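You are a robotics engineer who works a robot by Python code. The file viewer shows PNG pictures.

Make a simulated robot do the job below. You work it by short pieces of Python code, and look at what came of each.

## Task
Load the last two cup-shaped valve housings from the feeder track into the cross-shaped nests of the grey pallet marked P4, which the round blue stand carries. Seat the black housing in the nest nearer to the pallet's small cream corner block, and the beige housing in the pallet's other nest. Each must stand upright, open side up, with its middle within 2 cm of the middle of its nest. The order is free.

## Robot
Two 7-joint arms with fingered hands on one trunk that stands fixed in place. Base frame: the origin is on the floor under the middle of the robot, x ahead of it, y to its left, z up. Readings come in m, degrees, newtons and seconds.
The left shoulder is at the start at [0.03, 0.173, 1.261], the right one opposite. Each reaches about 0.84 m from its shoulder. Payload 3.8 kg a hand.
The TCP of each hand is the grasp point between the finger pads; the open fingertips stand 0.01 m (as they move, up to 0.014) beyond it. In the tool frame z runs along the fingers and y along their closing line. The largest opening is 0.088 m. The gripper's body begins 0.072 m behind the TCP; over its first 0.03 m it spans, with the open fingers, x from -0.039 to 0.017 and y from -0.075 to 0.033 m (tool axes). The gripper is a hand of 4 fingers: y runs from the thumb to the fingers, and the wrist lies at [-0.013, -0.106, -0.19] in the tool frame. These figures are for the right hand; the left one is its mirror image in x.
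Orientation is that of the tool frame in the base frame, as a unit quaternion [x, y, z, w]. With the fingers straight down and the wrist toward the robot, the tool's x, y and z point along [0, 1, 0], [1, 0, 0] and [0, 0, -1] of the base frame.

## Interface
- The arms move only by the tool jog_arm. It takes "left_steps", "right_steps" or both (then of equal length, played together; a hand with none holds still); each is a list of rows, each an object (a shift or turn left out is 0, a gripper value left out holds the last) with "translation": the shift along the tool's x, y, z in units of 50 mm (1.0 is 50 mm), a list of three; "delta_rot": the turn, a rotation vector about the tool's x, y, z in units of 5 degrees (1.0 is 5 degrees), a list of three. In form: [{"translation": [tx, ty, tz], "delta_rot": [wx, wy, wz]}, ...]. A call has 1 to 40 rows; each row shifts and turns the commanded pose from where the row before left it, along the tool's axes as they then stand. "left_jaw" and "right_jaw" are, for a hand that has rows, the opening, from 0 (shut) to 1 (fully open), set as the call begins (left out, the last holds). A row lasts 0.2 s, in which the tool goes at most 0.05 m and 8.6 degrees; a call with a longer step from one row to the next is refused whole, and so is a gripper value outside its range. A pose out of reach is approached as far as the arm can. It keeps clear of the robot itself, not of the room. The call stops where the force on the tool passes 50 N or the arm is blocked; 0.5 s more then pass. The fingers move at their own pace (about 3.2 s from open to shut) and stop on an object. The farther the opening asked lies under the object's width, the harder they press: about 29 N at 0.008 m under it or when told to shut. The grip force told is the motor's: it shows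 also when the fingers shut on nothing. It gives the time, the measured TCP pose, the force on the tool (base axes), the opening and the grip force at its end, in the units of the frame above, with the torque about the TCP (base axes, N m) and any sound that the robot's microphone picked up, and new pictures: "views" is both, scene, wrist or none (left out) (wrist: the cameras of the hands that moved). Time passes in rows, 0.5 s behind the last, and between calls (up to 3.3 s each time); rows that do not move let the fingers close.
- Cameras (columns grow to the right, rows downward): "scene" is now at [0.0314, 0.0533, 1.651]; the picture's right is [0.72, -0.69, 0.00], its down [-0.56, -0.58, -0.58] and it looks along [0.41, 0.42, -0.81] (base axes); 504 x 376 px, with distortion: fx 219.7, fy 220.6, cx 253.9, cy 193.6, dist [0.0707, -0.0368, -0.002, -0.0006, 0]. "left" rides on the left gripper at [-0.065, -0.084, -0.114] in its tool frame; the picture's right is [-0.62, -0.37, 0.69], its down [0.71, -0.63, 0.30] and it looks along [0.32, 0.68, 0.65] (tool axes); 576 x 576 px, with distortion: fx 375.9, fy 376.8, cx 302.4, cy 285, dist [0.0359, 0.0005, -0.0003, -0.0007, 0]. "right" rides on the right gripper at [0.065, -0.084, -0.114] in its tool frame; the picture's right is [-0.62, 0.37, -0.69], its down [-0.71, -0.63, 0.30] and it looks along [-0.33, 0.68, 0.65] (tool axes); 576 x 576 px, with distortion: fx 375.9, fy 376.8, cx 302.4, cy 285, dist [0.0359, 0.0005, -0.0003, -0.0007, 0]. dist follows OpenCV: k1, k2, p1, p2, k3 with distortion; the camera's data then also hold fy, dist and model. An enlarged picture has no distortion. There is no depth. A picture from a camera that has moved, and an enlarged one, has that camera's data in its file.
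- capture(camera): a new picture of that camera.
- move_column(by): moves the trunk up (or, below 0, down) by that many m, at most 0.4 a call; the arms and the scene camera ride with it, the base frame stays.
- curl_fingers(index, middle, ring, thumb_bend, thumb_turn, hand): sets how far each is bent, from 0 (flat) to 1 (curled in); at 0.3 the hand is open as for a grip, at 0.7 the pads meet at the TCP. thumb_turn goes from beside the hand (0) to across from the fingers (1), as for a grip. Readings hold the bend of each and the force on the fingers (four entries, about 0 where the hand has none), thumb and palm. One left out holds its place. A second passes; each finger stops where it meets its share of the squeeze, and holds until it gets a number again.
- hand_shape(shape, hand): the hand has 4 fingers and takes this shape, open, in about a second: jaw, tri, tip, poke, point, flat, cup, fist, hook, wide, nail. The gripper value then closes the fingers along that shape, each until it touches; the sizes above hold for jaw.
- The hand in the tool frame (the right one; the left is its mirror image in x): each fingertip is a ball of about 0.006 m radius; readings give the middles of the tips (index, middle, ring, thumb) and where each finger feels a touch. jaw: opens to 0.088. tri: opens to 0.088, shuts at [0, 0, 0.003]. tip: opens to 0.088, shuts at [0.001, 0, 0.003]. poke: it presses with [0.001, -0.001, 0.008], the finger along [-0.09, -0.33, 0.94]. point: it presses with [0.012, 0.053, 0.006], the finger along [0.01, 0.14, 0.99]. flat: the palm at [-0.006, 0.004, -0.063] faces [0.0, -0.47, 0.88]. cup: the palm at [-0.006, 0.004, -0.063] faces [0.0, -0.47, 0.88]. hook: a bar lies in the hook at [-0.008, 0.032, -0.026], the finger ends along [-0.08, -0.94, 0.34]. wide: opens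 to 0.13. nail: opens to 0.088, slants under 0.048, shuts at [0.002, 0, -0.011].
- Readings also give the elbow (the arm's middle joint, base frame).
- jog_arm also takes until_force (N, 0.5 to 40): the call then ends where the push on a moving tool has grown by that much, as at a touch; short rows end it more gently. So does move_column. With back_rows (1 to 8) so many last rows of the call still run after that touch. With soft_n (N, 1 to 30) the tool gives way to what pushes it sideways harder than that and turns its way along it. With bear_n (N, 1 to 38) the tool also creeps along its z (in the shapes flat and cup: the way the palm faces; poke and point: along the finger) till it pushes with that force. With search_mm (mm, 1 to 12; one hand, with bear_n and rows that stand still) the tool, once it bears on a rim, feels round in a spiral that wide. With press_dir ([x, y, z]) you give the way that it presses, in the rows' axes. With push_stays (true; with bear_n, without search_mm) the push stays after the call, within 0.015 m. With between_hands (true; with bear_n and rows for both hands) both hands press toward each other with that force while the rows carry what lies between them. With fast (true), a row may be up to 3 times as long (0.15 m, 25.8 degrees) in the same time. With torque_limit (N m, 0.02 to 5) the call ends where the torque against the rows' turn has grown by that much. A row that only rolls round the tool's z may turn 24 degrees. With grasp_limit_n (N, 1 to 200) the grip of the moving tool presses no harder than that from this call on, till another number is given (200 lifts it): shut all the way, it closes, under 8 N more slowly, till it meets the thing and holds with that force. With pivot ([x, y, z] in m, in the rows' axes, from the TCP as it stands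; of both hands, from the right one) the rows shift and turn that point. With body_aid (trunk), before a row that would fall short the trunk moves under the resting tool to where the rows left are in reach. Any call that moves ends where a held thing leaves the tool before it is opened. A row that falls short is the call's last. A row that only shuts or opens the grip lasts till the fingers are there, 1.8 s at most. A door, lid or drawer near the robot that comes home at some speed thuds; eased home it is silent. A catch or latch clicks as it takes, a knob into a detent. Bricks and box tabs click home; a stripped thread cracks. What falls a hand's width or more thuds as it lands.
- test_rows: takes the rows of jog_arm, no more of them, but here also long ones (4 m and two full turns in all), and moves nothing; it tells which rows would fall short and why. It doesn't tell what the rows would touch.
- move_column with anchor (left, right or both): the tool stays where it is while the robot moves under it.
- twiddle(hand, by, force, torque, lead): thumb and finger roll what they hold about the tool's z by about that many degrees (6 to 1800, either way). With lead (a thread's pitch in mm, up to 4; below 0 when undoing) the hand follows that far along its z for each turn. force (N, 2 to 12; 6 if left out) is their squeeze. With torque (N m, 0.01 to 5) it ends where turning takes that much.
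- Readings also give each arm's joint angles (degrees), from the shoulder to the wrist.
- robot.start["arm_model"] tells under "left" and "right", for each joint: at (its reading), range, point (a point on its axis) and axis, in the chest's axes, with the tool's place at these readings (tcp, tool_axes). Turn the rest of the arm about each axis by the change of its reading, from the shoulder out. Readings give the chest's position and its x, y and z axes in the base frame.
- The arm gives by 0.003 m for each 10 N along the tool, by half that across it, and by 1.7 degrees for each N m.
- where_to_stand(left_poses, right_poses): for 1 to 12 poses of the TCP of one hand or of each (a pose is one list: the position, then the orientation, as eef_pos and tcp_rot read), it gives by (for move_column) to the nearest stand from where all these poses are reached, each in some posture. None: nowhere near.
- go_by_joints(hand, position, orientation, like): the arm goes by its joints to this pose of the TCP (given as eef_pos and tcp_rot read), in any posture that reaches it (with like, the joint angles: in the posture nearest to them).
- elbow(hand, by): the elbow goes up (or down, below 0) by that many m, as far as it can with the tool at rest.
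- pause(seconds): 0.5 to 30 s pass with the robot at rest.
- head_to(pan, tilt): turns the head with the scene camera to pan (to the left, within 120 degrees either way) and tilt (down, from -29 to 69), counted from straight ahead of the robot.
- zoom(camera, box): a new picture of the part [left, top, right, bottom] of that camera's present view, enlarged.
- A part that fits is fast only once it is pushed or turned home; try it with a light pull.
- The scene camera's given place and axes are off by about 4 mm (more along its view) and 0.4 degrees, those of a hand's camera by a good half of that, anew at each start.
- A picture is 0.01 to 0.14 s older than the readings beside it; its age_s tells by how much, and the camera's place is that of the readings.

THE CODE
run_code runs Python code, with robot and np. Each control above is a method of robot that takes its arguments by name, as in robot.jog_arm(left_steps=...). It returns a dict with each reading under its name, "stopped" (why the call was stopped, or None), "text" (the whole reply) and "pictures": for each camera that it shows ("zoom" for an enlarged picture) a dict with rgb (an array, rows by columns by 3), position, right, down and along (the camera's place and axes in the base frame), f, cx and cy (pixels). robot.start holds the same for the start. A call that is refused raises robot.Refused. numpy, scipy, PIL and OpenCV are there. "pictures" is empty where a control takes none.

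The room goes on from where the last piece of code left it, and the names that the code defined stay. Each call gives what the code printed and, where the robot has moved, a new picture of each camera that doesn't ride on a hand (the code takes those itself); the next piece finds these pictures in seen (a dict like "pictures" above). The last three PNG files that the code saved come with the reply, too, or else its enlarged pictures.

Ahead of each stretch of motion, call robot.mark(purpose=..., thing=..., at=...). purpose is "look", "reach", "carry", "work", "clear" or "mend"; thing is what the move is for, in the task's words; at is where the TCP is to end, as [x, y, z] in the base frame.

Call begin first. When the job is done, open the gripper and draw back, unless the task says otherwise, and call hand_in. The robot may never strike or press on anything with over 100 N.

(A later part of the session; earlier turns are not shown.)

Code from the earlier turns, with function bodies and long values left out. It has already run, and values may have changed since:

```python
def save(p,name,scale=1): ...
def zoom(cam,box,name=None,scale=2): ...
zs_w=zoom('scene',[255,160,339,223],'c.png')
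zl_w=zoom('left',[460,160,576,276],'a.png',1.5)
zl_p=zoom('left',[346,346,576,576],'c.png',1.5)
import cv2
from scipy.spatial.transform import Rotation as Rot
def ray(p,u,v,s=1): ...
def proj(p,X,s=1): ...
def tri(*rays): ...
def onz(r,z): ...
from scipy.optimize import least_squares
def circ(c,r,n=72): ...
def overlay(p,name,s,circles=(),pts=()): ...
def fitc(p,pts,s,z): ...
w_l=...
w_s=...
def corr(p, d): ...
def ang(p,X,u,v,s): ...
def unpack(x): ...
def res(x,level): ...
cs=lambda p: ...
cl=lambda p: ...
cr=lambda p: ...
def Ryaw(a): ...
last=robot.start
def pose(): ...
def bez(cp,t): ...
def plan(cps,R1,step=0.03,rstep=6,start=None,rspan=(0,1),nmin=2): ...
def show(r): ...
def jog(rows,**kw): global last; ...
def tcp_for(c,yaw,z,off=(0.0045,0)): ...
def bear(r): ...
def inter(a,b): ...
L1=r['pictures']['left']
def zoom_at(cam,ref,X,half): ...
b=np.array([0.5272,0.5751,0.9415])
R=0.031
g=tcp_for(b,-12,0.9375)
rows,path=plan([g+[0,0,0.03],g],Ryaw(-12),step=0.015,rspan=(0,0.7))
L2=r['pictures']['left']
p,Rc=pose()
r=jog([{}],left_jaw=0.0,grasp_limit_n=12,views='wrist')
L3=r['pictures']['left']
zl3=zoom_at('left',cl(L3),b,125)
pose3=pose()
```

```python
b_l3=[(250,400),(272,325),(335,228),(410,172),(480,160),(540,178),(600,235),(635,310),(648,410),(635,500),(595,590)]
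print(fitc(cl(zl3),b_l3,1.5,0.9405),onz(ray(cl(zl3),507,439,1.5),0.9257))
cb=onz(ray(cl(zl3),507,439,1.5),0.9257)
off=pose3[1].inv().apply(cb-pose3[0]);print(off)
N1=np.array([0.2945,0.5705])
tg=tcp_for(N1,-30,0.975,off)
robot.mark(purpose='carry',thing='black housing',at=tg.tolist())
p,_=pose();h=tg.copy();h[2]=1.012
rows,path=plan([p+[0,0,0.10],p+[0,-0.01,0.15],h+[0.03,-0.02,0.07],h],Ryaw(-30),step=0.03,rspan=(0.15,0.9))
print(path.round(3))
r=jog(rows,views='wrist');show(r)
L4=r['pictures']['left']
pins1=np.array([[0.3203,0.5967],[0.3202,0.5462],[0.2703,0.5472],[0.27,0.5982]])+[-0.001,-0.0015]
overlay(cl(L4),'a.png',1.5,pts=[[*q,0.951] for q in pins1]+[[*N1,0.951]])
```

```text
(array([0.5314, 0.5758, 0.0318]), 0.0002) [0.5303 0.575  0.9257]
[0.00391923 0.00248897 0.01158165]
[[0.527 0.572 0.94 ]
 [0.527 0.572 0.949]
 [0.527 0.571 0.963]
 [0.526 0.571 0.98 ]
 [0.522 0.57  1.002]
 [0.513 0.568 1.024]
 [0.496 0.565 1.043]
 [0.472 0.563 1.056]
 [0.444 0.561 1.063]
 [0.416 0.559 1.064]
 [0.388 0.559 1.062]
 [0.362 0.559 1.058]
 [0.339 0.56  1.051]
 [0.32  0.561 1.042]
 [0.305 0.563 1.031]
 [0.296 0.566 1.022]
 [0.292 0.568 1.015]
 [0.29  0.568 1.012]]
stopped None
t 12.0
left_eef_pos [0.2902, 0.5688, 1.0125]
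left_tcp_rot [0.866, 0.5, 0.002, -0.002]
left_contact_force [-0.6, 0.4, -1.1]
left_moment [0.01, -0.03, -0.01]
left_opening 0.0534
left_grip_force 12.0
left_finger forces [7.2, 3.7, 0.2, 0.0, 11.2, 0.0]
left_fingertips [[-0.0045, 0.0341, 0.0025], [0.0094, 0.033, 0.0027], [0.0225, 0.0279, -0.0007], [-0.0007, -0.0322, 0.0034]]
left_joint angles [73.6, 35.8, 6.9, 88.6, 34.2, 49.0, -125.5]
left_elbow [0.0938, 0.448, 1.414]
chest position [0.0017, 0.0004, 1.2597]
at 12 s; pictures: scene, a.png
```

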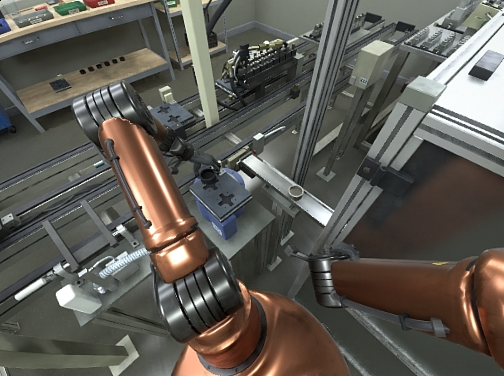

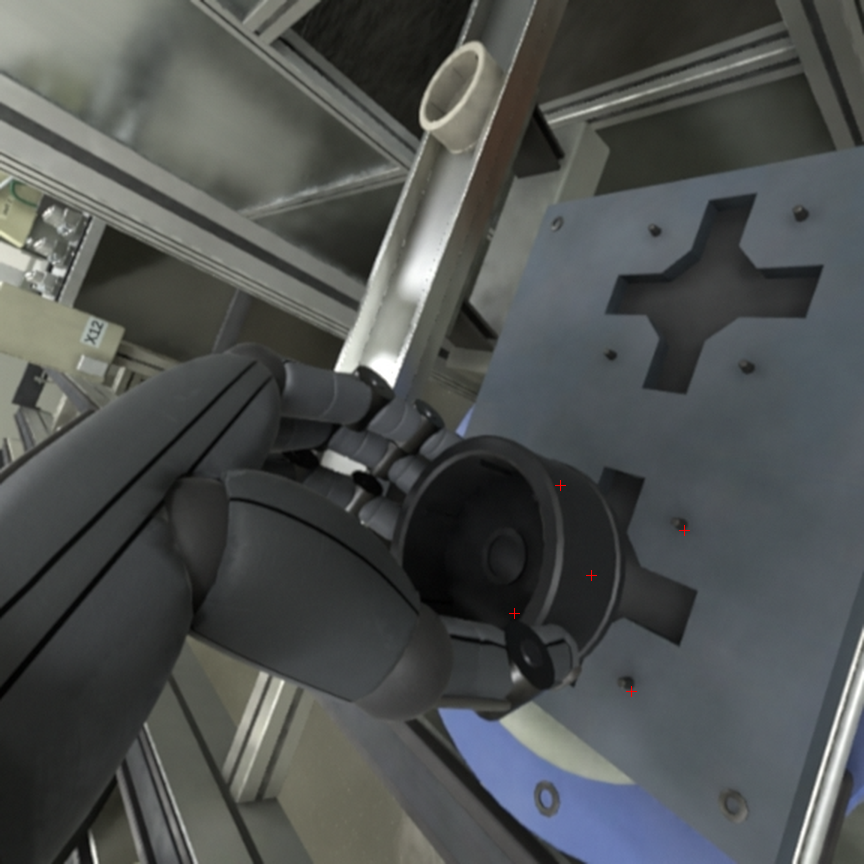

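```python
zl4a=zoom('left',[340,100,576,336],'a.png',1.5)
zl4b=zoom('left',[250,270,490,510],'b.png',1.5)
zs4=zoom('scene',[185,155,269,218],'c.png')
pose4=pose()
```

```text
at 12 s; pictures: a.png, b.png, c.png
```

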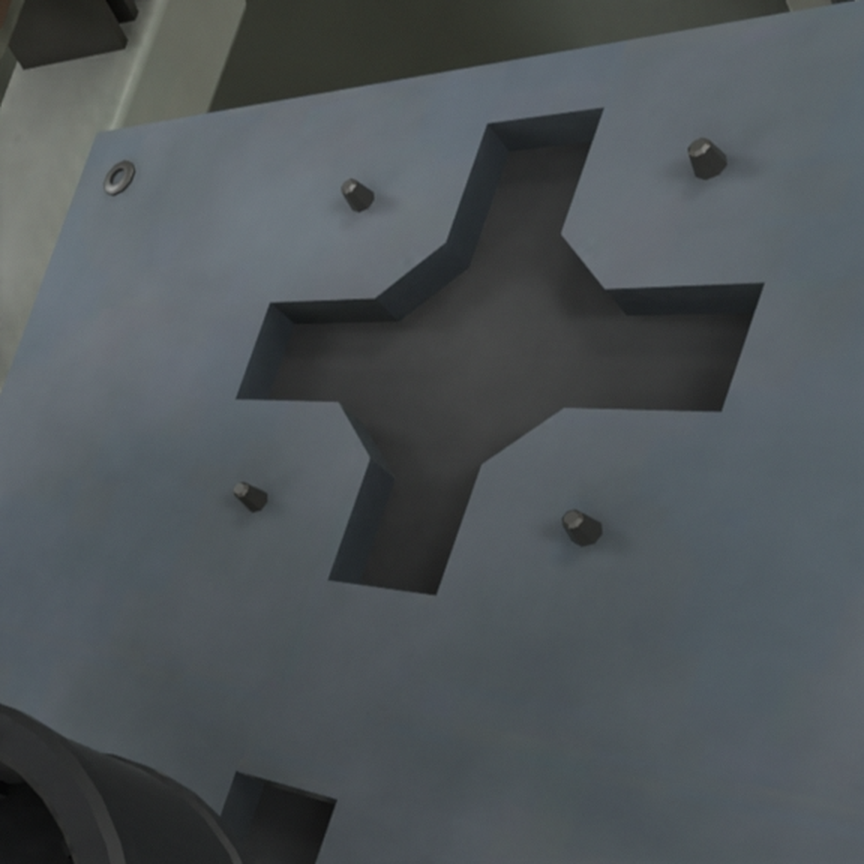

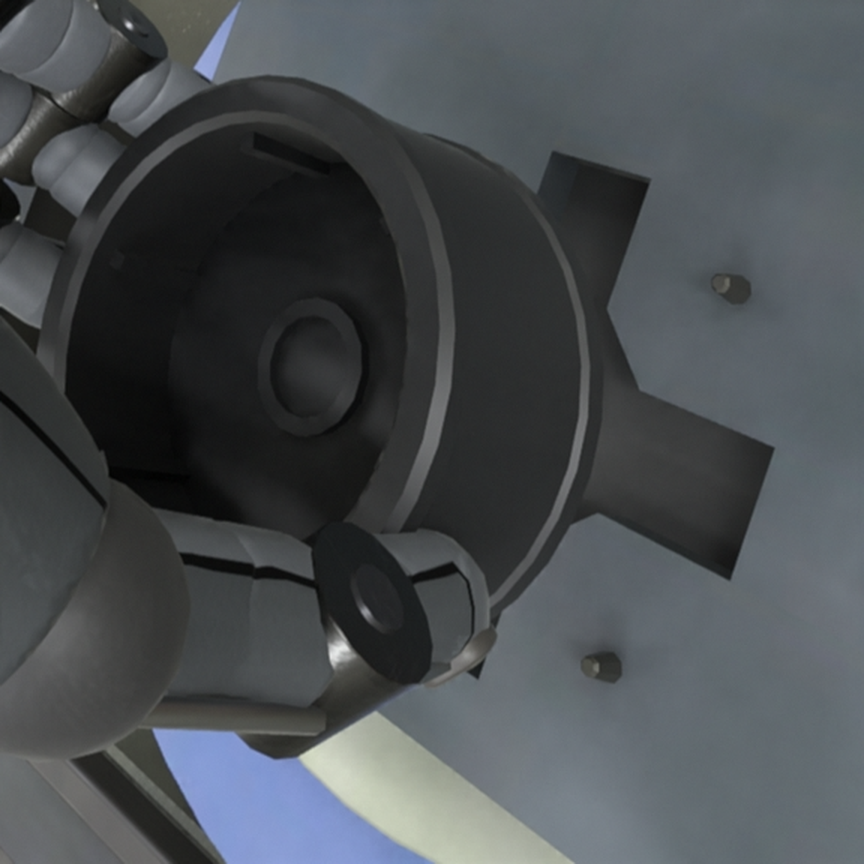

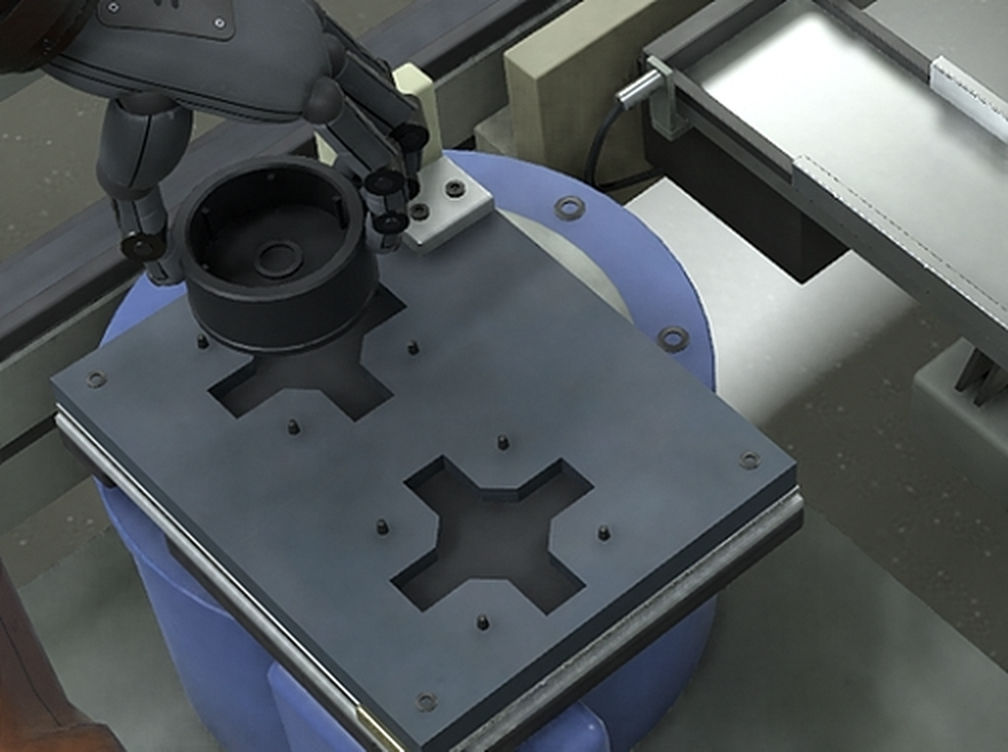

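```python
n2=[((443,455),(328,579)),((402,483),(437,596)),((561,458),(236,399)),((594,487),(270,302)),((586,587),(487,124)),((546,615),(604,107)),((421,612),(765,282)),((389,582),(722,412))]
Q2=[tri(ray(cs(zs4),*a,2),ray(cl(zl4a),*c,1.5)) for a,c in n2]
for q in Q2: print(q)
Q2=np.array([q[0] for q in Q2]);c2=Q2.mean(0);print('N2',c2)
n1=[(4,(393,397),(553,150)),(5,(354,422),(651,178)),(6,(237,419),(774,448)),(7,(206,391),(731,580)),(1,(224,303),(479,680))]
c1=[]
for i,a,c in n1:
    q=tri(ray(cs(zs4),*a,2),ray(cl(zl4b),*c,1.5));c1.append(q[0]-(Q2[i]-c2));print(q,c1[-1])
c1=np.mean(c1,0);print('N1',c1)
print('pallet corner L0+L4',tri(ray(cl(zl_p),735,374,1.5),ray(cl(zl4a),96,131,1.5)),tri(ray(cl(zl_p),732,466,1.5),ray(cl(zl4a),118,177,1.5)), tri(ray(cl(zl_p),813,826,1.5),ray(cl(zl4a),270,302,1.5)))
print('ring',tri(ray(cs(zs4),279,259,2),ray(cl(zl4b),310,367,1.5)), 'expected',pose4[0]+pose4[1].apply(off))
b_l4=[(40,335),(66,245),(130,145),(205,88),(275,75),(340,92),(400,145),(440,225),(455,330),(443,420),(405,520)]
b_s4=[(170,232),(185,192),(225,163),(275,154),(325,165),(355,192),(364,222),(350,265),(310,293),(260,302),(210,290),(180,262)]
for z in (1.013,1.015,1.017,1.019): print(z,fitc(cl(zl4b),b_l4,1.5,z),fitc(cs(zs4),b_s4,2,z))
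fl=[(470,152),(530,195),(570,270),(588,370),(578,470),(545,548),(500,598)]
fs=[(188,305),(205,332),(240,349),(280,352),(325,340),(360,315),(377,285)]
for z in (0.989,0.991,0.993,0.995): print(z,fitc(cl(zl4b),fl,1.5,z),fitc(cs(zs4),fs,2,z))
print('cam in tool',pose4[1].inv().apply(L4['position']-pose4[0]),pose3[1].inv().apply(L3['position']-pose3[0]))
print(L4['position'],zl4b['position'])
```

```text
(array([0.2989, 0.5032, 0.9524]), [0.0002, 0.0002])
(array([0.2819, 0.5034, 0.9528]), [0.0002, 0.0002])
(array([0.3264, 0.4758, 0.9514]), [0.0001, 0.0001])
(array([0.3263, 0.4592, 0.9519]), [0.0, 0.0])
(array([0.299 , 0.4315, 0.9521]), [0.0003, 0.0003])
(array([0.2823, 0.4316, 0.9531]), [0.0, 0.0])
(array([0.2544, 0.4592, 0.9542]), [0.0001, 0.0001])
(array([0.2546, 0.4757, 0.9532]), [0.0002, 0.0002])
N2 [0.290475  0.46745   0.9526375]
(array([0.3021, 0.5333, 0.9528]), [0.0004, 0.0004]) [0.293575  0.56925   0.9533375]
(array([0.2857, 0.5335, 0.9534]), [0.0001, 0.0001]) [0.293875  0.56935   0.9529375]
(array([0.2584, 0.561 , 0.954 ]), [0.0002, 0.0002]) [0.294475  0.56925   0.9524375]
(array([0.258 , 0.5774, 0.9543]), [0.0003, 0.0003]) [0.293875  0.56915   0.9537375]
(array([0.2853, 0.6048, 0.9534]), [0.0003, 0.0003]) [0.293875  0.56885   0.9532375]
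N1 [0.293935  0.56917   0.9531375]
pallet corner L0+L4 (array([0.3817, 0.4219, 0.9506]), [0.0006, 0.0006]) (array([0.3711, 0.4328, 0.951 ]), [0.0006, 0.0006]) (array([0.3269, 0.4596, 0.9519]), [0.0008, 0.0008])
ring (array([0.2923, 0.5706, 0.9999]), [0.0, 0.0]) expected [0.29433201 0.57101301 1.00093631]
1.013 (array([0.2951, 0.5712, 0.0317]), 0.0003) (array([0.2928, 0.5738, 0.0313]), 0.0011)
1.015 (array([0.2931, 0.5709, 0.0311]), 0.0003) (array([0.292 , 0.5721, 0.0312]), 0.0012)
1.017 (array([0.2912, 0.5705, 0.0306]), 0.0003) (array([0.2912, 0.5705, 0.0311]), 0.0012)
1.019 (array([0.2893, 0.5701, 0.03  ]), 0.0002) (array([0.2904, 0.5689, 0.031 ]), 0.0012)
0.989 (array([0.2934, 0.5709, 0.0311]), 0.0003) (array([0.2926, 0.5726, 0.0317]), 0.0003)
0.991 (array([0.2919, 0.5706, 0.0307]), 0.0003) (array([0.2918, 0.571 , 0.0316]), 0.0003)
0.993 (array([0.2902, 0.5703, 0.0302]), 0.0003) (array([0.2911, 0.5695, 0.0316]), 0.0003)
0.995 (array([0.2888, 0.5701, 0.0299]), 0.0003) (array([0.2902, 0.5679, 0.0315]), 0.0003)
cam in tool [-0.06381864 -0.08397641 -0.11302758] [-0.06419662 -0.08362457 -0.11569073]
[0.1854 0.5549 1.1253] [0.1854 0.5549 1.1253]
at 12 s; pictures: none, as the robot has not moved
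```

```python
def down_rows(dxy,dzs,nxy=3):
    _,Rc=pose();rows=[]
    for i,dz in enumerate(dzs):
        v=np.array([dxy[0]/nxy*(i<nxy),dxy[1]/nxy*(i<nxy),-dz])
        rows.append({'translation':(Rc.inv().apply(v)/0.05).tolist()})
    return rows
robot.mark(purpose='carry',thing='black housing',at=(pose()[0]+[0.002,-0.0014,-0.036]).tolist())
r=jog(down_rows([0.002,-0.0014],[.004,.0045,.0045,.005,.005,.004,.003,.002]+[.001]*8),until_force=3,views='wrist');show(r);print(r['text'][:300])
zl5=zoom('left',[250,270,490,510],'b.png',1.5)
zs5=zoom('scene',[185,155,269,218],'c.png')
```

```text
stopped stopped in row 15 (left hand): the force on the tool changed by as much as was asked; the commanded pose now lies on the row's line, as far along as the tool got
t 15.5
left_eef_pos [0.2931, 0.5677, 0.9764]
left_tcp_rot [0.866, 0.5, 0.002, -0.002]
left_contact_force [0.8, -0.2, 0.8]
left_moment [-0.03, 0.01, -0.03]
left_opening 0.0537
left_grip_force 12.3
left_finger forces [7.0, 3.9, 0.2, 0.1, 11.3, 0.0]
left_fingertips [[-0.0053, 0.0335, 0.0027], [0.0073, 0.0326, 0.003], [0.0225, 0.0279, -0.0007], [-0.0004, -0.034, 0.0025]]
left_joint angles [74.1, 40.8, 7.6, 86.9, 34.8, 46.2, -127.7]
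left_elbow [0.0995, 0.4601, 1.3908]
chest position [0.0016, 0.0003, 1.2597]
t: 15.5
left_eef_pos: [0.2931, 0.5677, 0.9764]
left_tcp_rot: [0.866, 0.5, 0.002, -0.002]
left_contact_force: [0.8, -0.2, 0.8]
left_moment: [-0.03, 0.01, -0.03]
left_opening: 0.0537
left_grip_force: 12.3
left_shape: jaw
left_bend: [0.45, 0.46, 0.5, 0.46, 0.99]
left_finger forces: [7.0, 3.9, 0.2, 0.1,
at 16 s; pictures: scene, b.png, c.png
```

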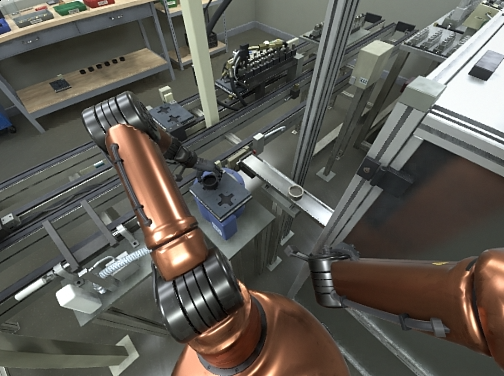

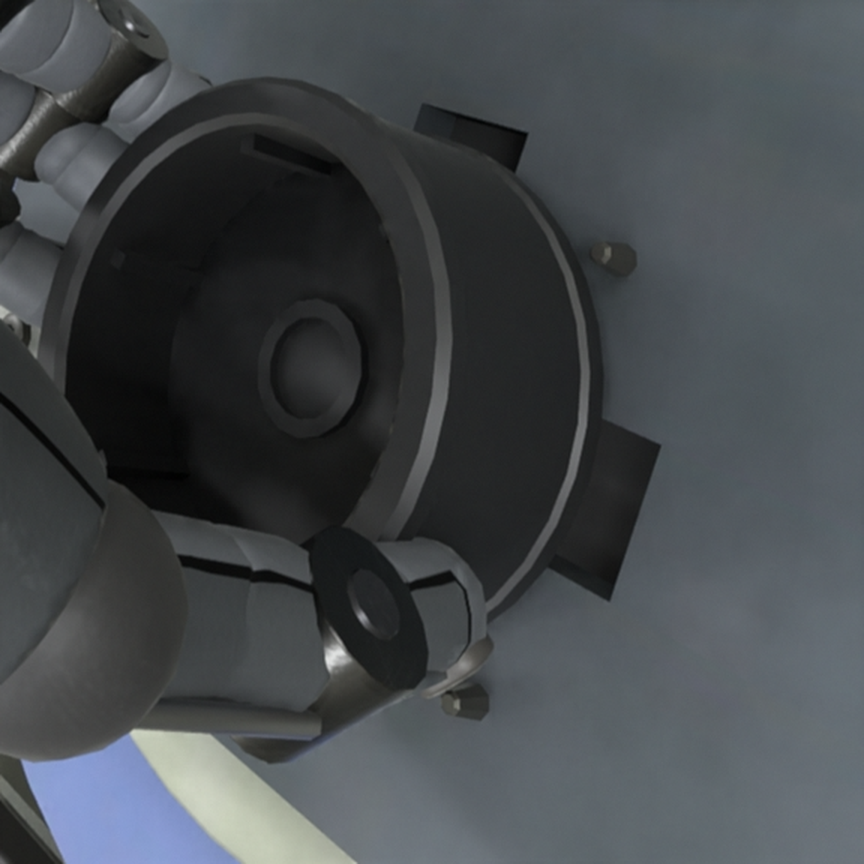

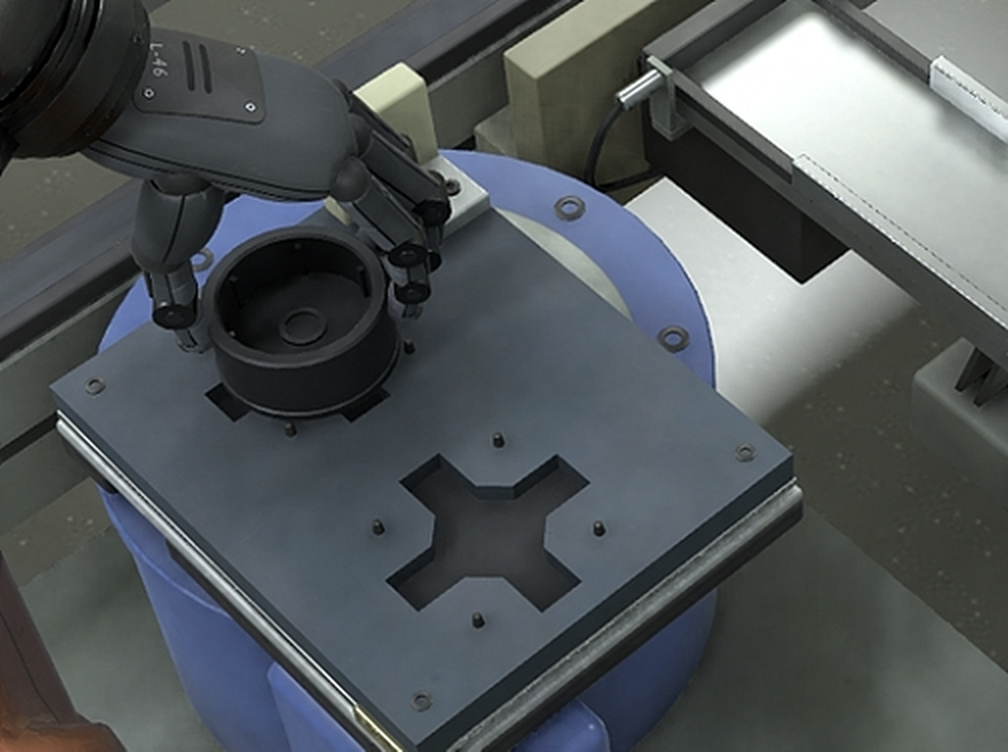

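```python
zl5a=zoom('left',[340,20,576,256],'a.png',1.5)
L5=robot.capture(camera='left')['pictures']['left'];save(L5,'b.png',1.5)
zs5b=zoom('scene',[185,155,269,218],'c.png')
print(last['text'])
```

```text
t: 15.5
left_eef_pos: [0.2931, 0.5677, 0.9764]
left_tcp_rot: [0.866, 0.5, 0.002, -0.002]
left_contact_force: [0.8, -0.2, 0.8]
left_moment: [-0.03, 0.01, -0.03]
left_opening: 0.0537
left_grip_force: 12.3
left_shape: jaw
left_bend: [0.45, 0.46, 0.5, 0.46, 0.99]
left_finger forces: [7.0, 3.9, 0.2, 0.1, 11.3, 0.0]
left_fingertips: [[-0.0053, 0.0335, 0.0027], [0.0073, 0.0326, 0.003], [0.0225, 0.0279, -0.0007], [-0.0004, -0.034, 0.0025]]
left_touch: [[-0.0057, 0.0303, 0.0031], [0.0076, 0.0289, 0.0026], -, [-0.0001, -0.0305, 0.0028]]
left_joint angles: [74.1, 40.8, 7.6, 86.9, 34.8, 46.2, -127.7]
left_elbow: [0.0995, 0.4601, 1.3908]
right_eef_pos: [0.2936, 0.0456, 1.1109]
right_tcp_rot: [0.707, 0.707, -0.001, 0.001]
right_contact_force: [-0.1, -0.3, -0.3]
right_moment: [-0.02, 0.03, 0.04]
right_opening: 0.0879
right_grip_force: 0.1
right_shape: jaw
right_bend: [0.3, 0.3, 0.3, 0.3, 0.97]
right_finger forces: [0.0, 0.1, 0.1, 0.1, 0.0, 0.1]
right_fingertips: [[0.0046, 0.0494, 0.0017], [-0.0092, 0.0501, 0.0035], [-0.0235, 0.0501, 0.0004], [0.0001, -0.0509, 0.0007]]
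right_joint angles: [-52.0, 30.7, 1.1, 143.2, -95.7, 41.0, 139.5]
right_elbow: [0.1503, -0.1157, 1.5579]
left joints allow a turn about the tool's z of: [120.0, -40.0]
trunk travel left (down, up): [-0.267, 0.323]
chest position: [0.0016, 0.0003, 1.2597]
chest axes: [[1.0, 0.0, -0.0001], [0.0, 1.0, -0.0001], [0.0001, 0.0001, 1.0]]
head pan, tilt: [46.1, 54.2]
stopped in row 15 (left hand): the force on the tool changed by as much as was asked; the commanded pose now lies on the row's line, as far along as the tool got
at 16 s; pictures: a.png, b.png, c.png
```

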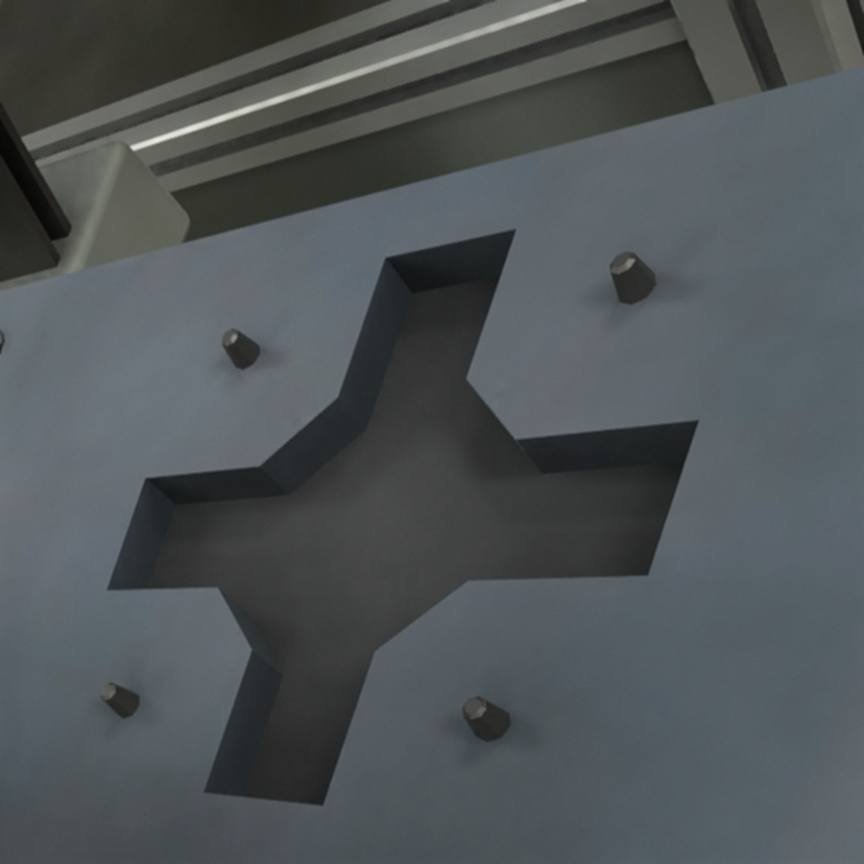

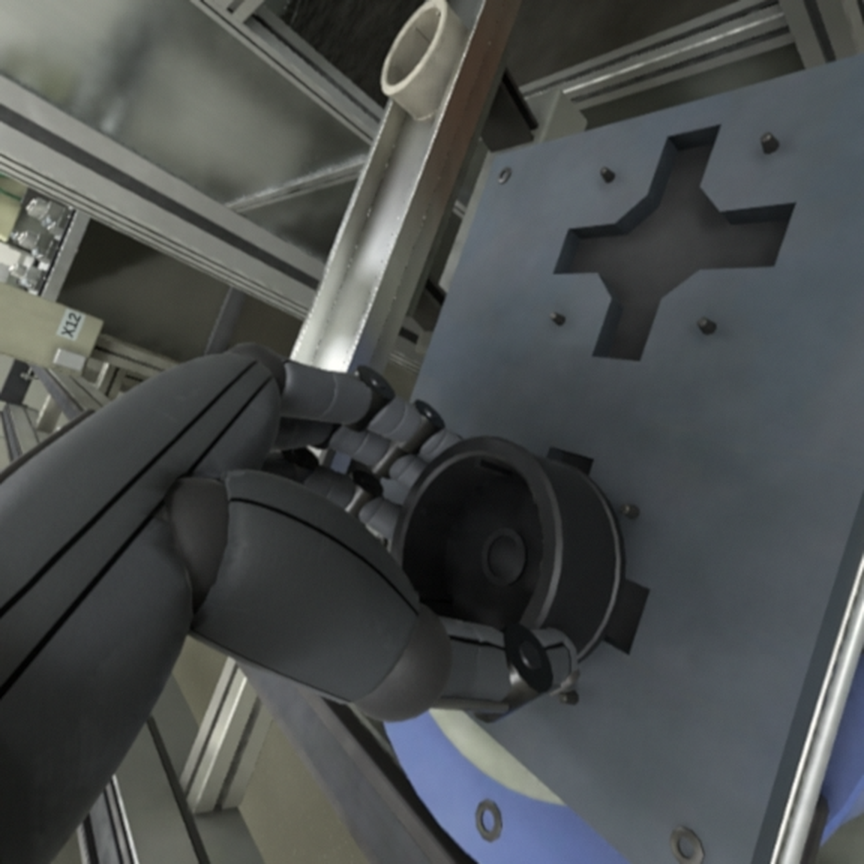

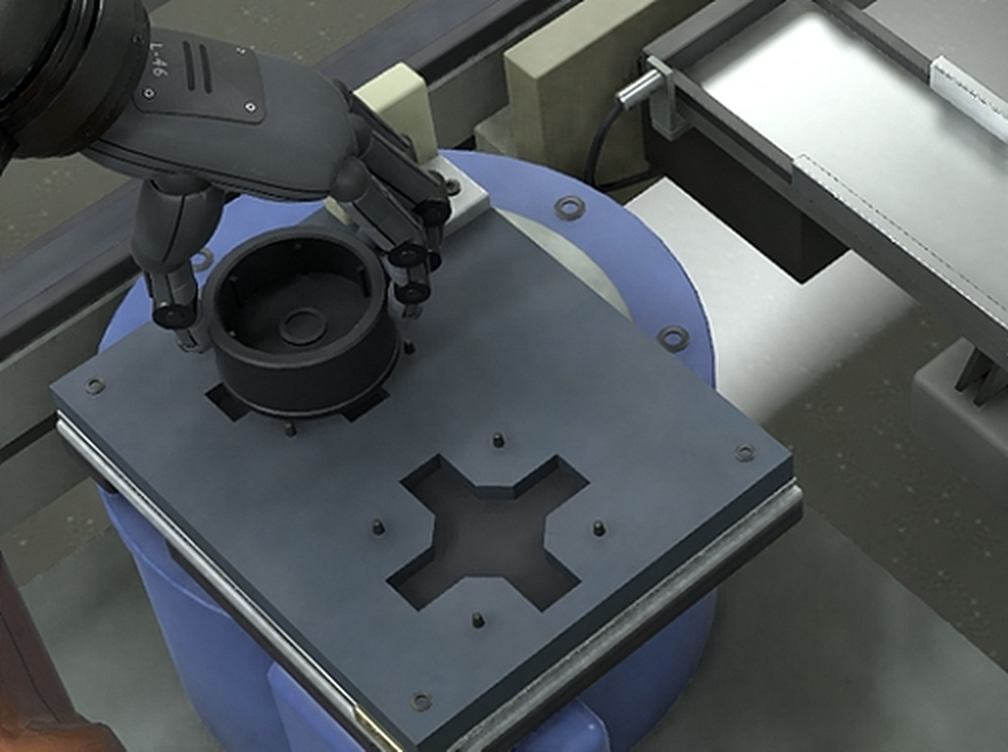

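```python
l5=[(204,792),(324,806),(107,590),(146,478),(385,258),(516,229),(699,420),(648,576)]
# track features in the scene zooms
g0=cv2.cvtColor(zs4['rgb'],cv2.COLOR_RGB2GRAY);g1=cv2.cvtColor(zs5b['rgb'],cv2.COLOR_RGB2GRAY)
feat=np.array([(96,380),(750,460),(427,702),(503,444),(603,535),(482,624),(381,528),(443,455),(402,483),(561,458),(594,487),(586,587),(546,615),(421,612),(389,582),(569,208),(673,339),(625,98),(803,284)],np.float32)/2
def track(g0,g1,feat):
    q,stt,_=cv2.calcOpticalFlowPyrLK(g0,g1,feat.reshape(-1,1,2),None,winSize=(15,15),maxLevel=2);return q.reshape(-1,2)
f1=track(g0,g1,feat);print((f1-feat).round(1))
X0=np.array([onz(ray(cs(zs4),u,v),0.9527) for u,v in feat[:15]])
cen=np.array([0.305,0.52,0.9527])
def rs(x):
    T=lambda X:Rot.from_rotvec(x[3:]).apply(X-cen)+cen+x[:3]
    r=[proj(cs(zs5b),T(X))-f for X,f in zip(X0,f1[:15])]
    r+=[(proj(cl(zl5a),T(X),1.5)-np.array(f))/8 for X,f in zip(Q2,l5)]
    return np.concatenate(r)
s=least_squares(rs,np.zeros(6));print(s.x[:3].round(4),np.degrees(s.x[3:]).round(2),s.cost)
```

```text
[[-0.5  3.3]
 [-2.2 -3.7]
 [-2.2 -0.5]
 [-2.4 -1.2]
 [-2.5 -2.2]
 [-2.4 -1.1]
 [-1.9 -0. ]
 [-2.  -0.7]
 [-2.2 -0.2]
 [-2.1 -1.6]
 [-2.3 -2.1]
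 [-2.3 -1.9]
 [-2.5 -1.5]
 [-2.3 -0.4]
 [-2.1 -0.2]
 [ 0.  -0. ]
 [ 0.2 -0.1]
 [-0.1  0.1]
 [-0.  -0. ]]
[-0.0006  0.0016 -0.0009] [-1.25 -1.67 -0.04] 3.4982003103901866
at 16 s; pictures: none, as the robot has not moved
```

```python
robot.mark(purpose='clear',thing='black housing',at=(pose()[0]+[0,0,0.04]).tolist())
r=jog([{}],left_jaw=1.0,views='wrist');show(r)
save(r['pictures']['left'],'b.png',1.5)
zs6=zoom('scene',[185,155,269,218],'c.png')
print((track(g0,cv2.cvtColor(zs6['rgb'],cv2.COLOR_RGB2GRAY),feat)-feat).round(1).tolist())
```

```text
stopped None
t 17.2
left_eef_pos [0.2931, 0.5678, 0.9759]
left_tcp_rot [0.866, 0.5, 0.002, -0.002]
left_contact_force [-0.5, -1.0, 0.1]
left_moment [-0.03, 0.02, -0.04]
left_opening 0.0822
left_grip_force 0.2
left_finger forces [0.0, 0.0, 0.1, 0.0, 0.0, 0.1]
left_fingertips [[-0.0053, 0.049, 0.0019], [0.0089, 0.0497, 0.0036], [0.0231, 0.0496, -0.0003], [0.0004, -0.0503, 0.0012]]
left_joint angles [74.1, 40.8, 7.6, 86.9, 34.8, 46.2, -127.8]
left_elbow [0.0998, 0.4633, 1.3897]
chest position [0.0017, 0.0004, 1.2597]
[[0.10000000149011612, -0.6000000238418579], [-0.20000000298023224, -0.5], [-0.20000000298023224, -0.699999988079071], [-0.20000000298023224, -0.6000000238418579], [-0.20000000298023224, -0.699999988079071], [-0.30000001192092896, -0.800000011920929], [0.0, -0.6000000238418579], [-0.10000000149011612, -0.800000011920929], [-0.30000001192092896, -0.699999988079071], [-0.10000000149011612, -0.5], [-0.20000000298023224, -0.6000000238418579], [-0.10000000149011612, -0.699999988079071], [-0.20000000298023224, -0.6000000238418579], [-0.10000000149011612, -0.699999988079071], [-0.10000000149011612, -0.699999988079071], [0.0, -0.0], [0.0, -0.0], [-0.0, 0.10000000149011612], [-0.0, -0.0]]
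at 17 s; pictures: scene, b.png, c.png
```

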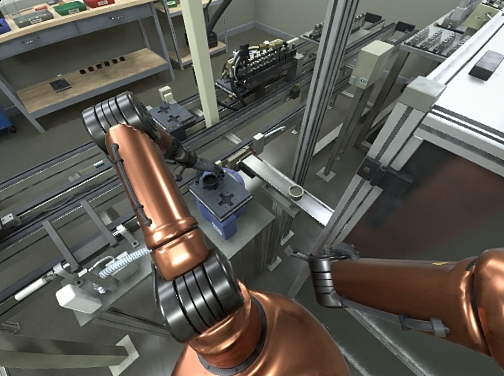

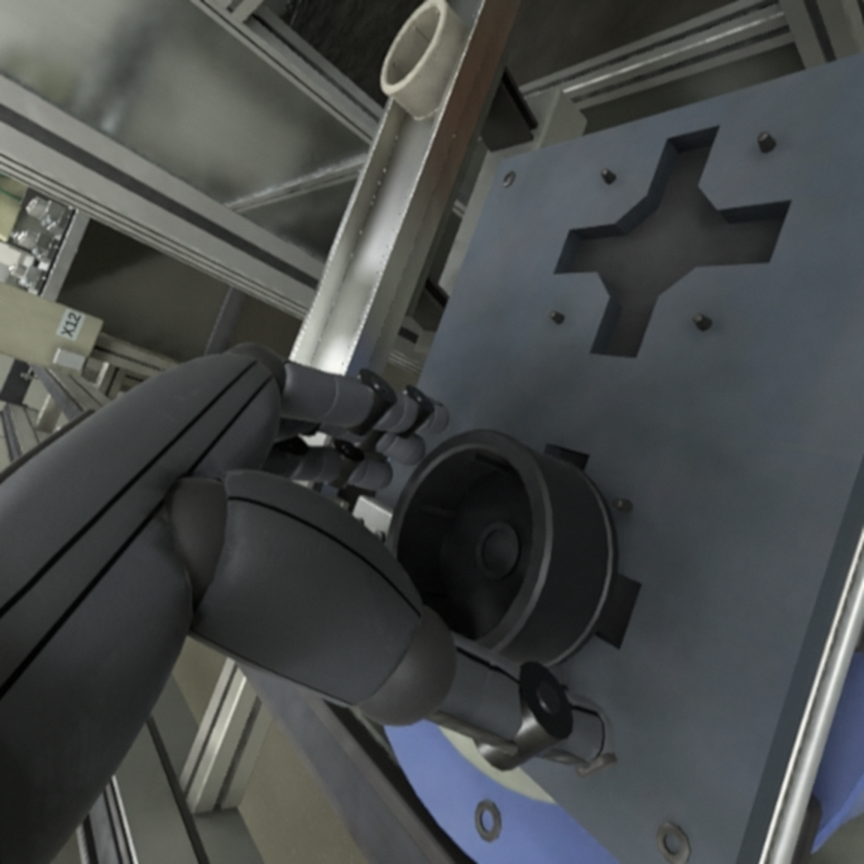

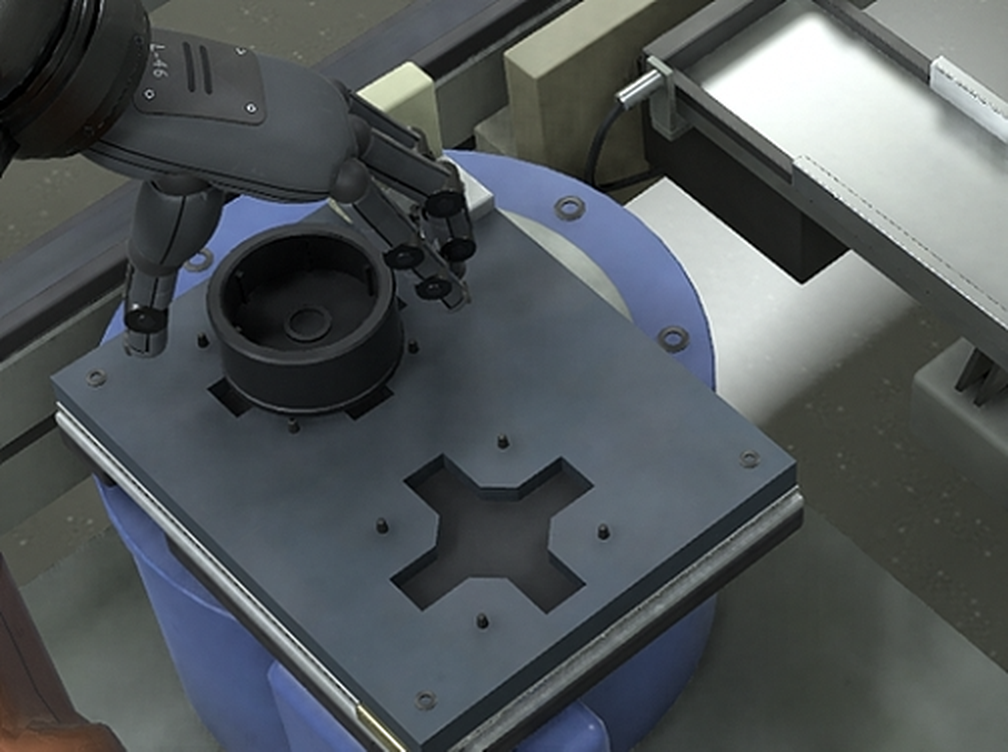

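```python
print(fitc(cl(zl_w),w_l,1.5,0.9412),fitc(cs(zs_w),w_s,2,0.9412))
w=np.array([0.5258,0.3132,0.9412])
p,Rc=pose()
rows,_=plan([p+[0,0,0.04]],Rc,step=0.02);jog(rows)
g=tcp_for(w,-90,0.9345,(0.0035,0.001))
robot.mark(purpose='reach',thing='beige housing',at=g.tolist())
p,Rc=pose();h=g.copy();h[2]=0.99
rows,path=plan([p+[0.03,-0.04,0.03],h+[-0.02,0.02,0.07],h],Ryaw(-90),step=0.035,rspan=(0.05,0.9))
print(len(rows))
r=jog(rows,views='wrist');show(r)
L7=r['pictures']['left'];overlay(cl(L7),'a.png',1.5,[(w,R,'red')])
zl7=zoom_at('left',cl(L7),w,125);overlay(cl(zl7),'b.png',1.5,[(w,R,'red')])
zs7=zoom('scene',[185,155,269,218],'c.png')
```

```text
(array([0.5259, 0.3135, 0.0308]), 0.0003) (array([0.5255, 0.3121, 0.0313]), 0.001)
18
stopped None
t 22.3
left_eef_pos [0.5233, 0.3156, 0.9901]
left_tcp_rot [1.0, 0.001, 0.002, 0.003]
left_contact_force [-0.7, -0.1, -0.3]
left_moment [-0.01, 0.0, 0.02]
left_opening 0.0822
left_grip_force 0.1
left_finger forces [0.1, 0.0, 0.0, 0.0, 0.1, 0.0]
left_fingertips [[-0.0053, 0.049, 0.0019], [0.0089, 0.0497, 0.0036], [0.0231, 0.0496, -0.0003], [0.0004, -0.0503, 0.0012]]
left_joint angles [33.3, 59.8, 12.0, 61.9, 5.6, 66.4, -119.0]
left_elbow [0.2799, 0.3659, 1.3323]
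chest position [0.0019, 0.0003, 1.2597]
at 22 s; pictures: scene, a.png, b.png, c.png
```

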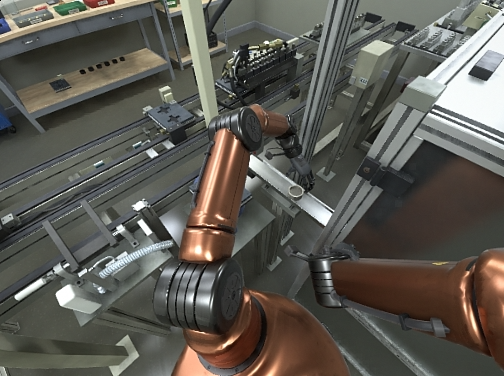

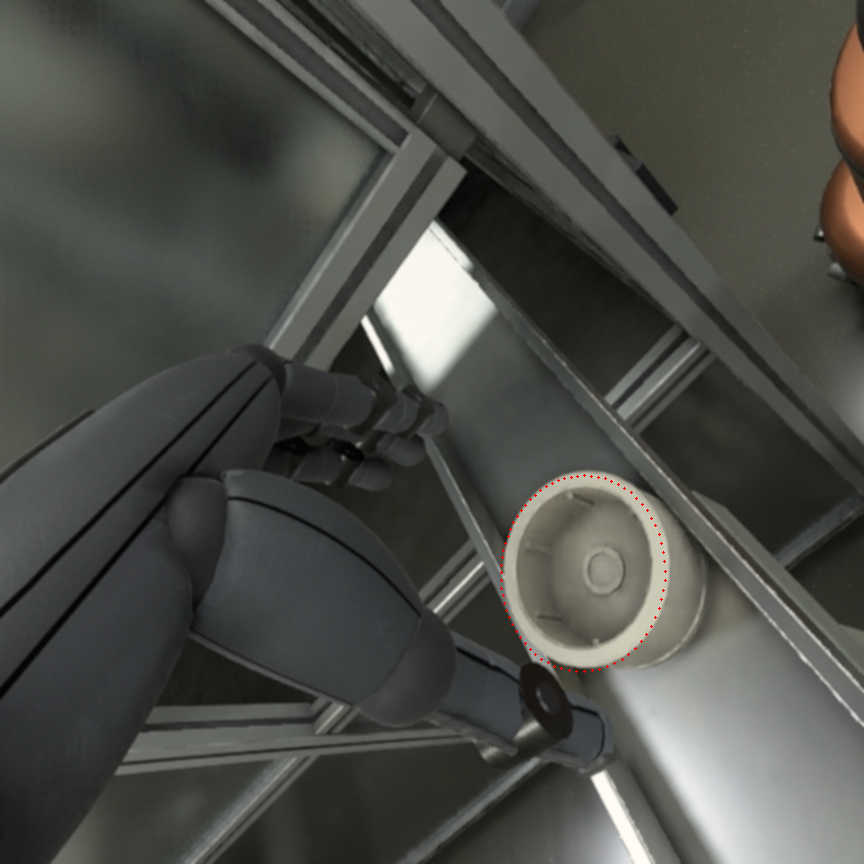

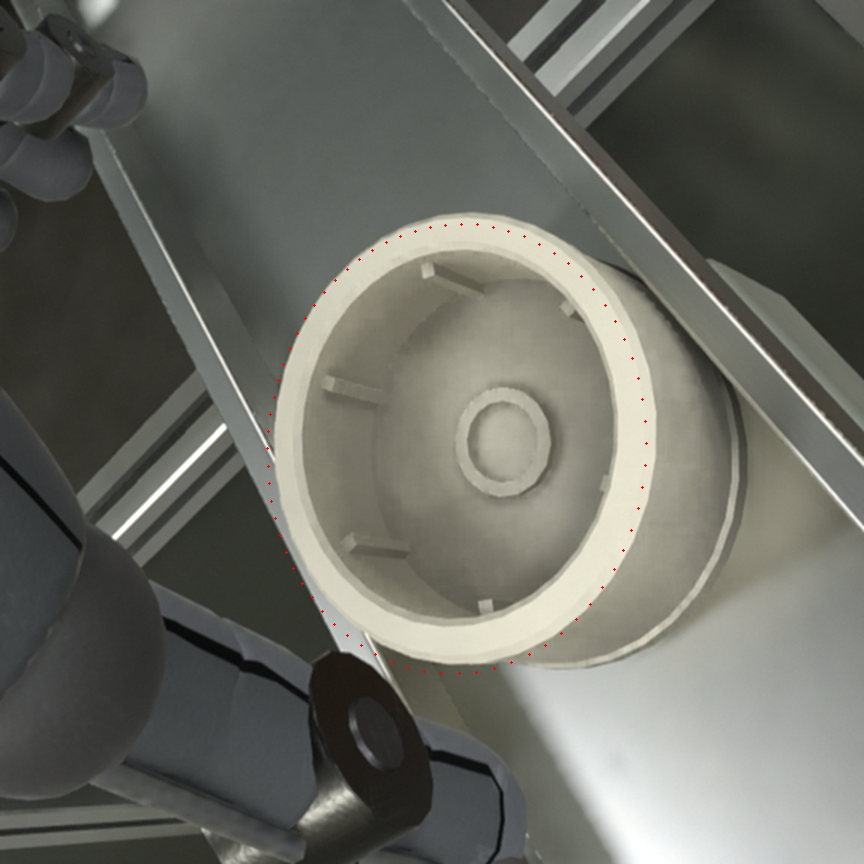

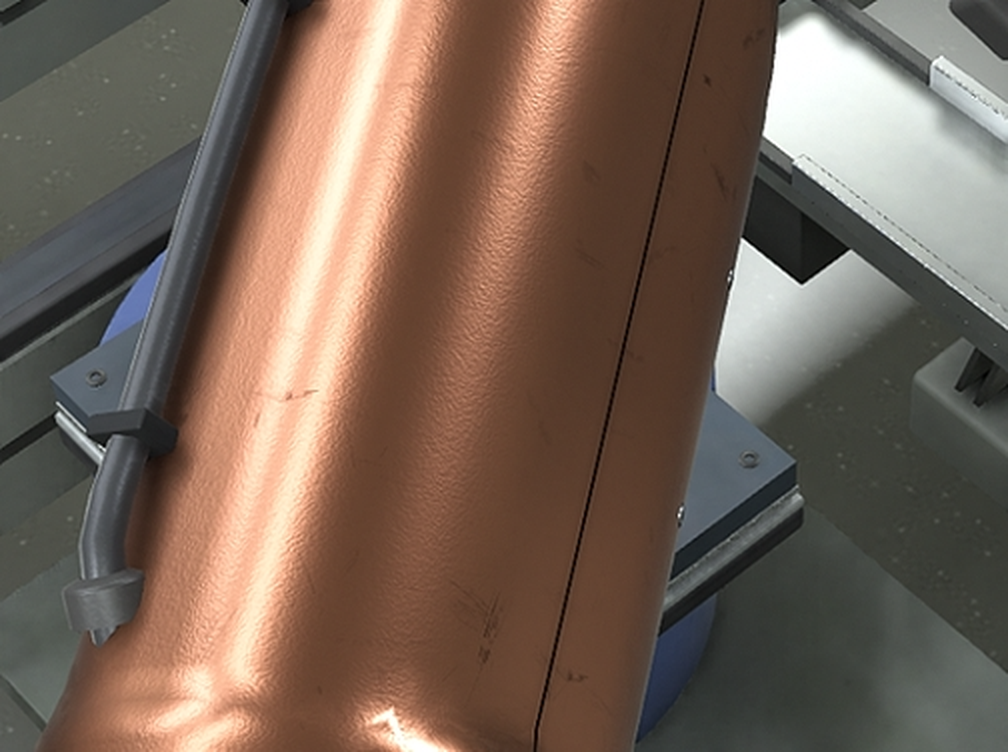

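```python
w_l7=[(274,440),(293,345),(345,266),(410,222),(470,211),(540,230),(600,275),(642,345),(656,430),(638,525),(590,605),(525,655),(460,665),(385,650),(325,603),(286,525)]
f,_=fitc(cl(zl7),w_l7,1.5,0.9408);print(f,_,onz(ray(cl(zl7),503,441,1.5),0.9257))
assert np.linalg.norm(f[:2]-w[:2])<0.005
w[:2]=f[:2]
g=tcp_for(w,-90,0.9355,(0.003,0.001))
robot.mark(purpose='reach',thing='beige housing',at=g.tolist())
rows,path=plan([g+[0,0,0.03],g],Ryaw(-90),step=0.015,rspan=(0,0.7))
r=jog(rows,until_force=6);show(r)
if r['stopped'] is None:
    r=jog([{}],left_jaw=0.0,grasp_limit_n=12,views='wrist');show(r);print(r.get('left_touch'))
pose8=pose()
zl8=zoom('left',[250,270,490,510],'b.png',1.5)
zs8=zoom('scene',[255,160,339,223],'c.png')
```

```text
[0.5242 0.3126 0.0313] 0.0004 [0.5237 0.3129 0.9257]
stopped None
t 25.1
left_eef_pos [0.5209, 0.3128, 0.9347]
left_tcp_rot [1.0, 0.001, -0.001, 0.0]
left_contact_force [0.2, 0.0, -0.2]
left_moment [0.03, 0.01, 0.05]
left_opening 0.0822
left_grip_force 0.0
left_finger forces [0.1, 0.1, 0.0, 0.0, 0.0, 0.0]
left_fingertips [[-0.0053, 0.049, 0.0019], [0.0089, 0.0497, 0.0036], [0.0231, 0.0496, -0.0003], [0.0004, -0.0503, 0.0012]]
left_joint angles [34.2, 66.7, 11.6, 58.5, 4.7, 63.5, -121.0]
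left_elbow [0.2903, 0.3634, 1.2932]
chest position [0.0018, 0.0003, 1.2597]
stopped None
t 26.8
left_eef_pos [0.5212, 0.313, 0.935]
left_tcp_rot [1.0, 0.001, -0.001, 0.0]
left_contact_force [0.2, 0.7, -0.1]
left_moment [-0.03, 0.0, -0.03]
left_opening 0.0535
left_grip_force 12.1
left_finger forces [6.8, 3.6, 0.3, 0.0, 10.5, 0.0]
left_fingertips [[-0.0058, 0.0366, 0.0025], [0.0089, 0.0356, 0.0031], [0.0227, 0.0306, 0.0003], [0.0007, -0.0309, 0.0022]]
left_joint angles [34.2, 66.7, 11.6, 58.4, 4.7, 63.6, -120.9]
left_elbow [0.2903, 0.3634, 1.2932]
chest position [0.0019, 0.0003, 1.2597]
[[-0.0048, 0.0323, 0.0029], [0.0088, 0.0318, 0.0034], None, [-0.0006, -0.0271, 0.0024]]
at 27 s; pictures: scene, b.png, c.png
```

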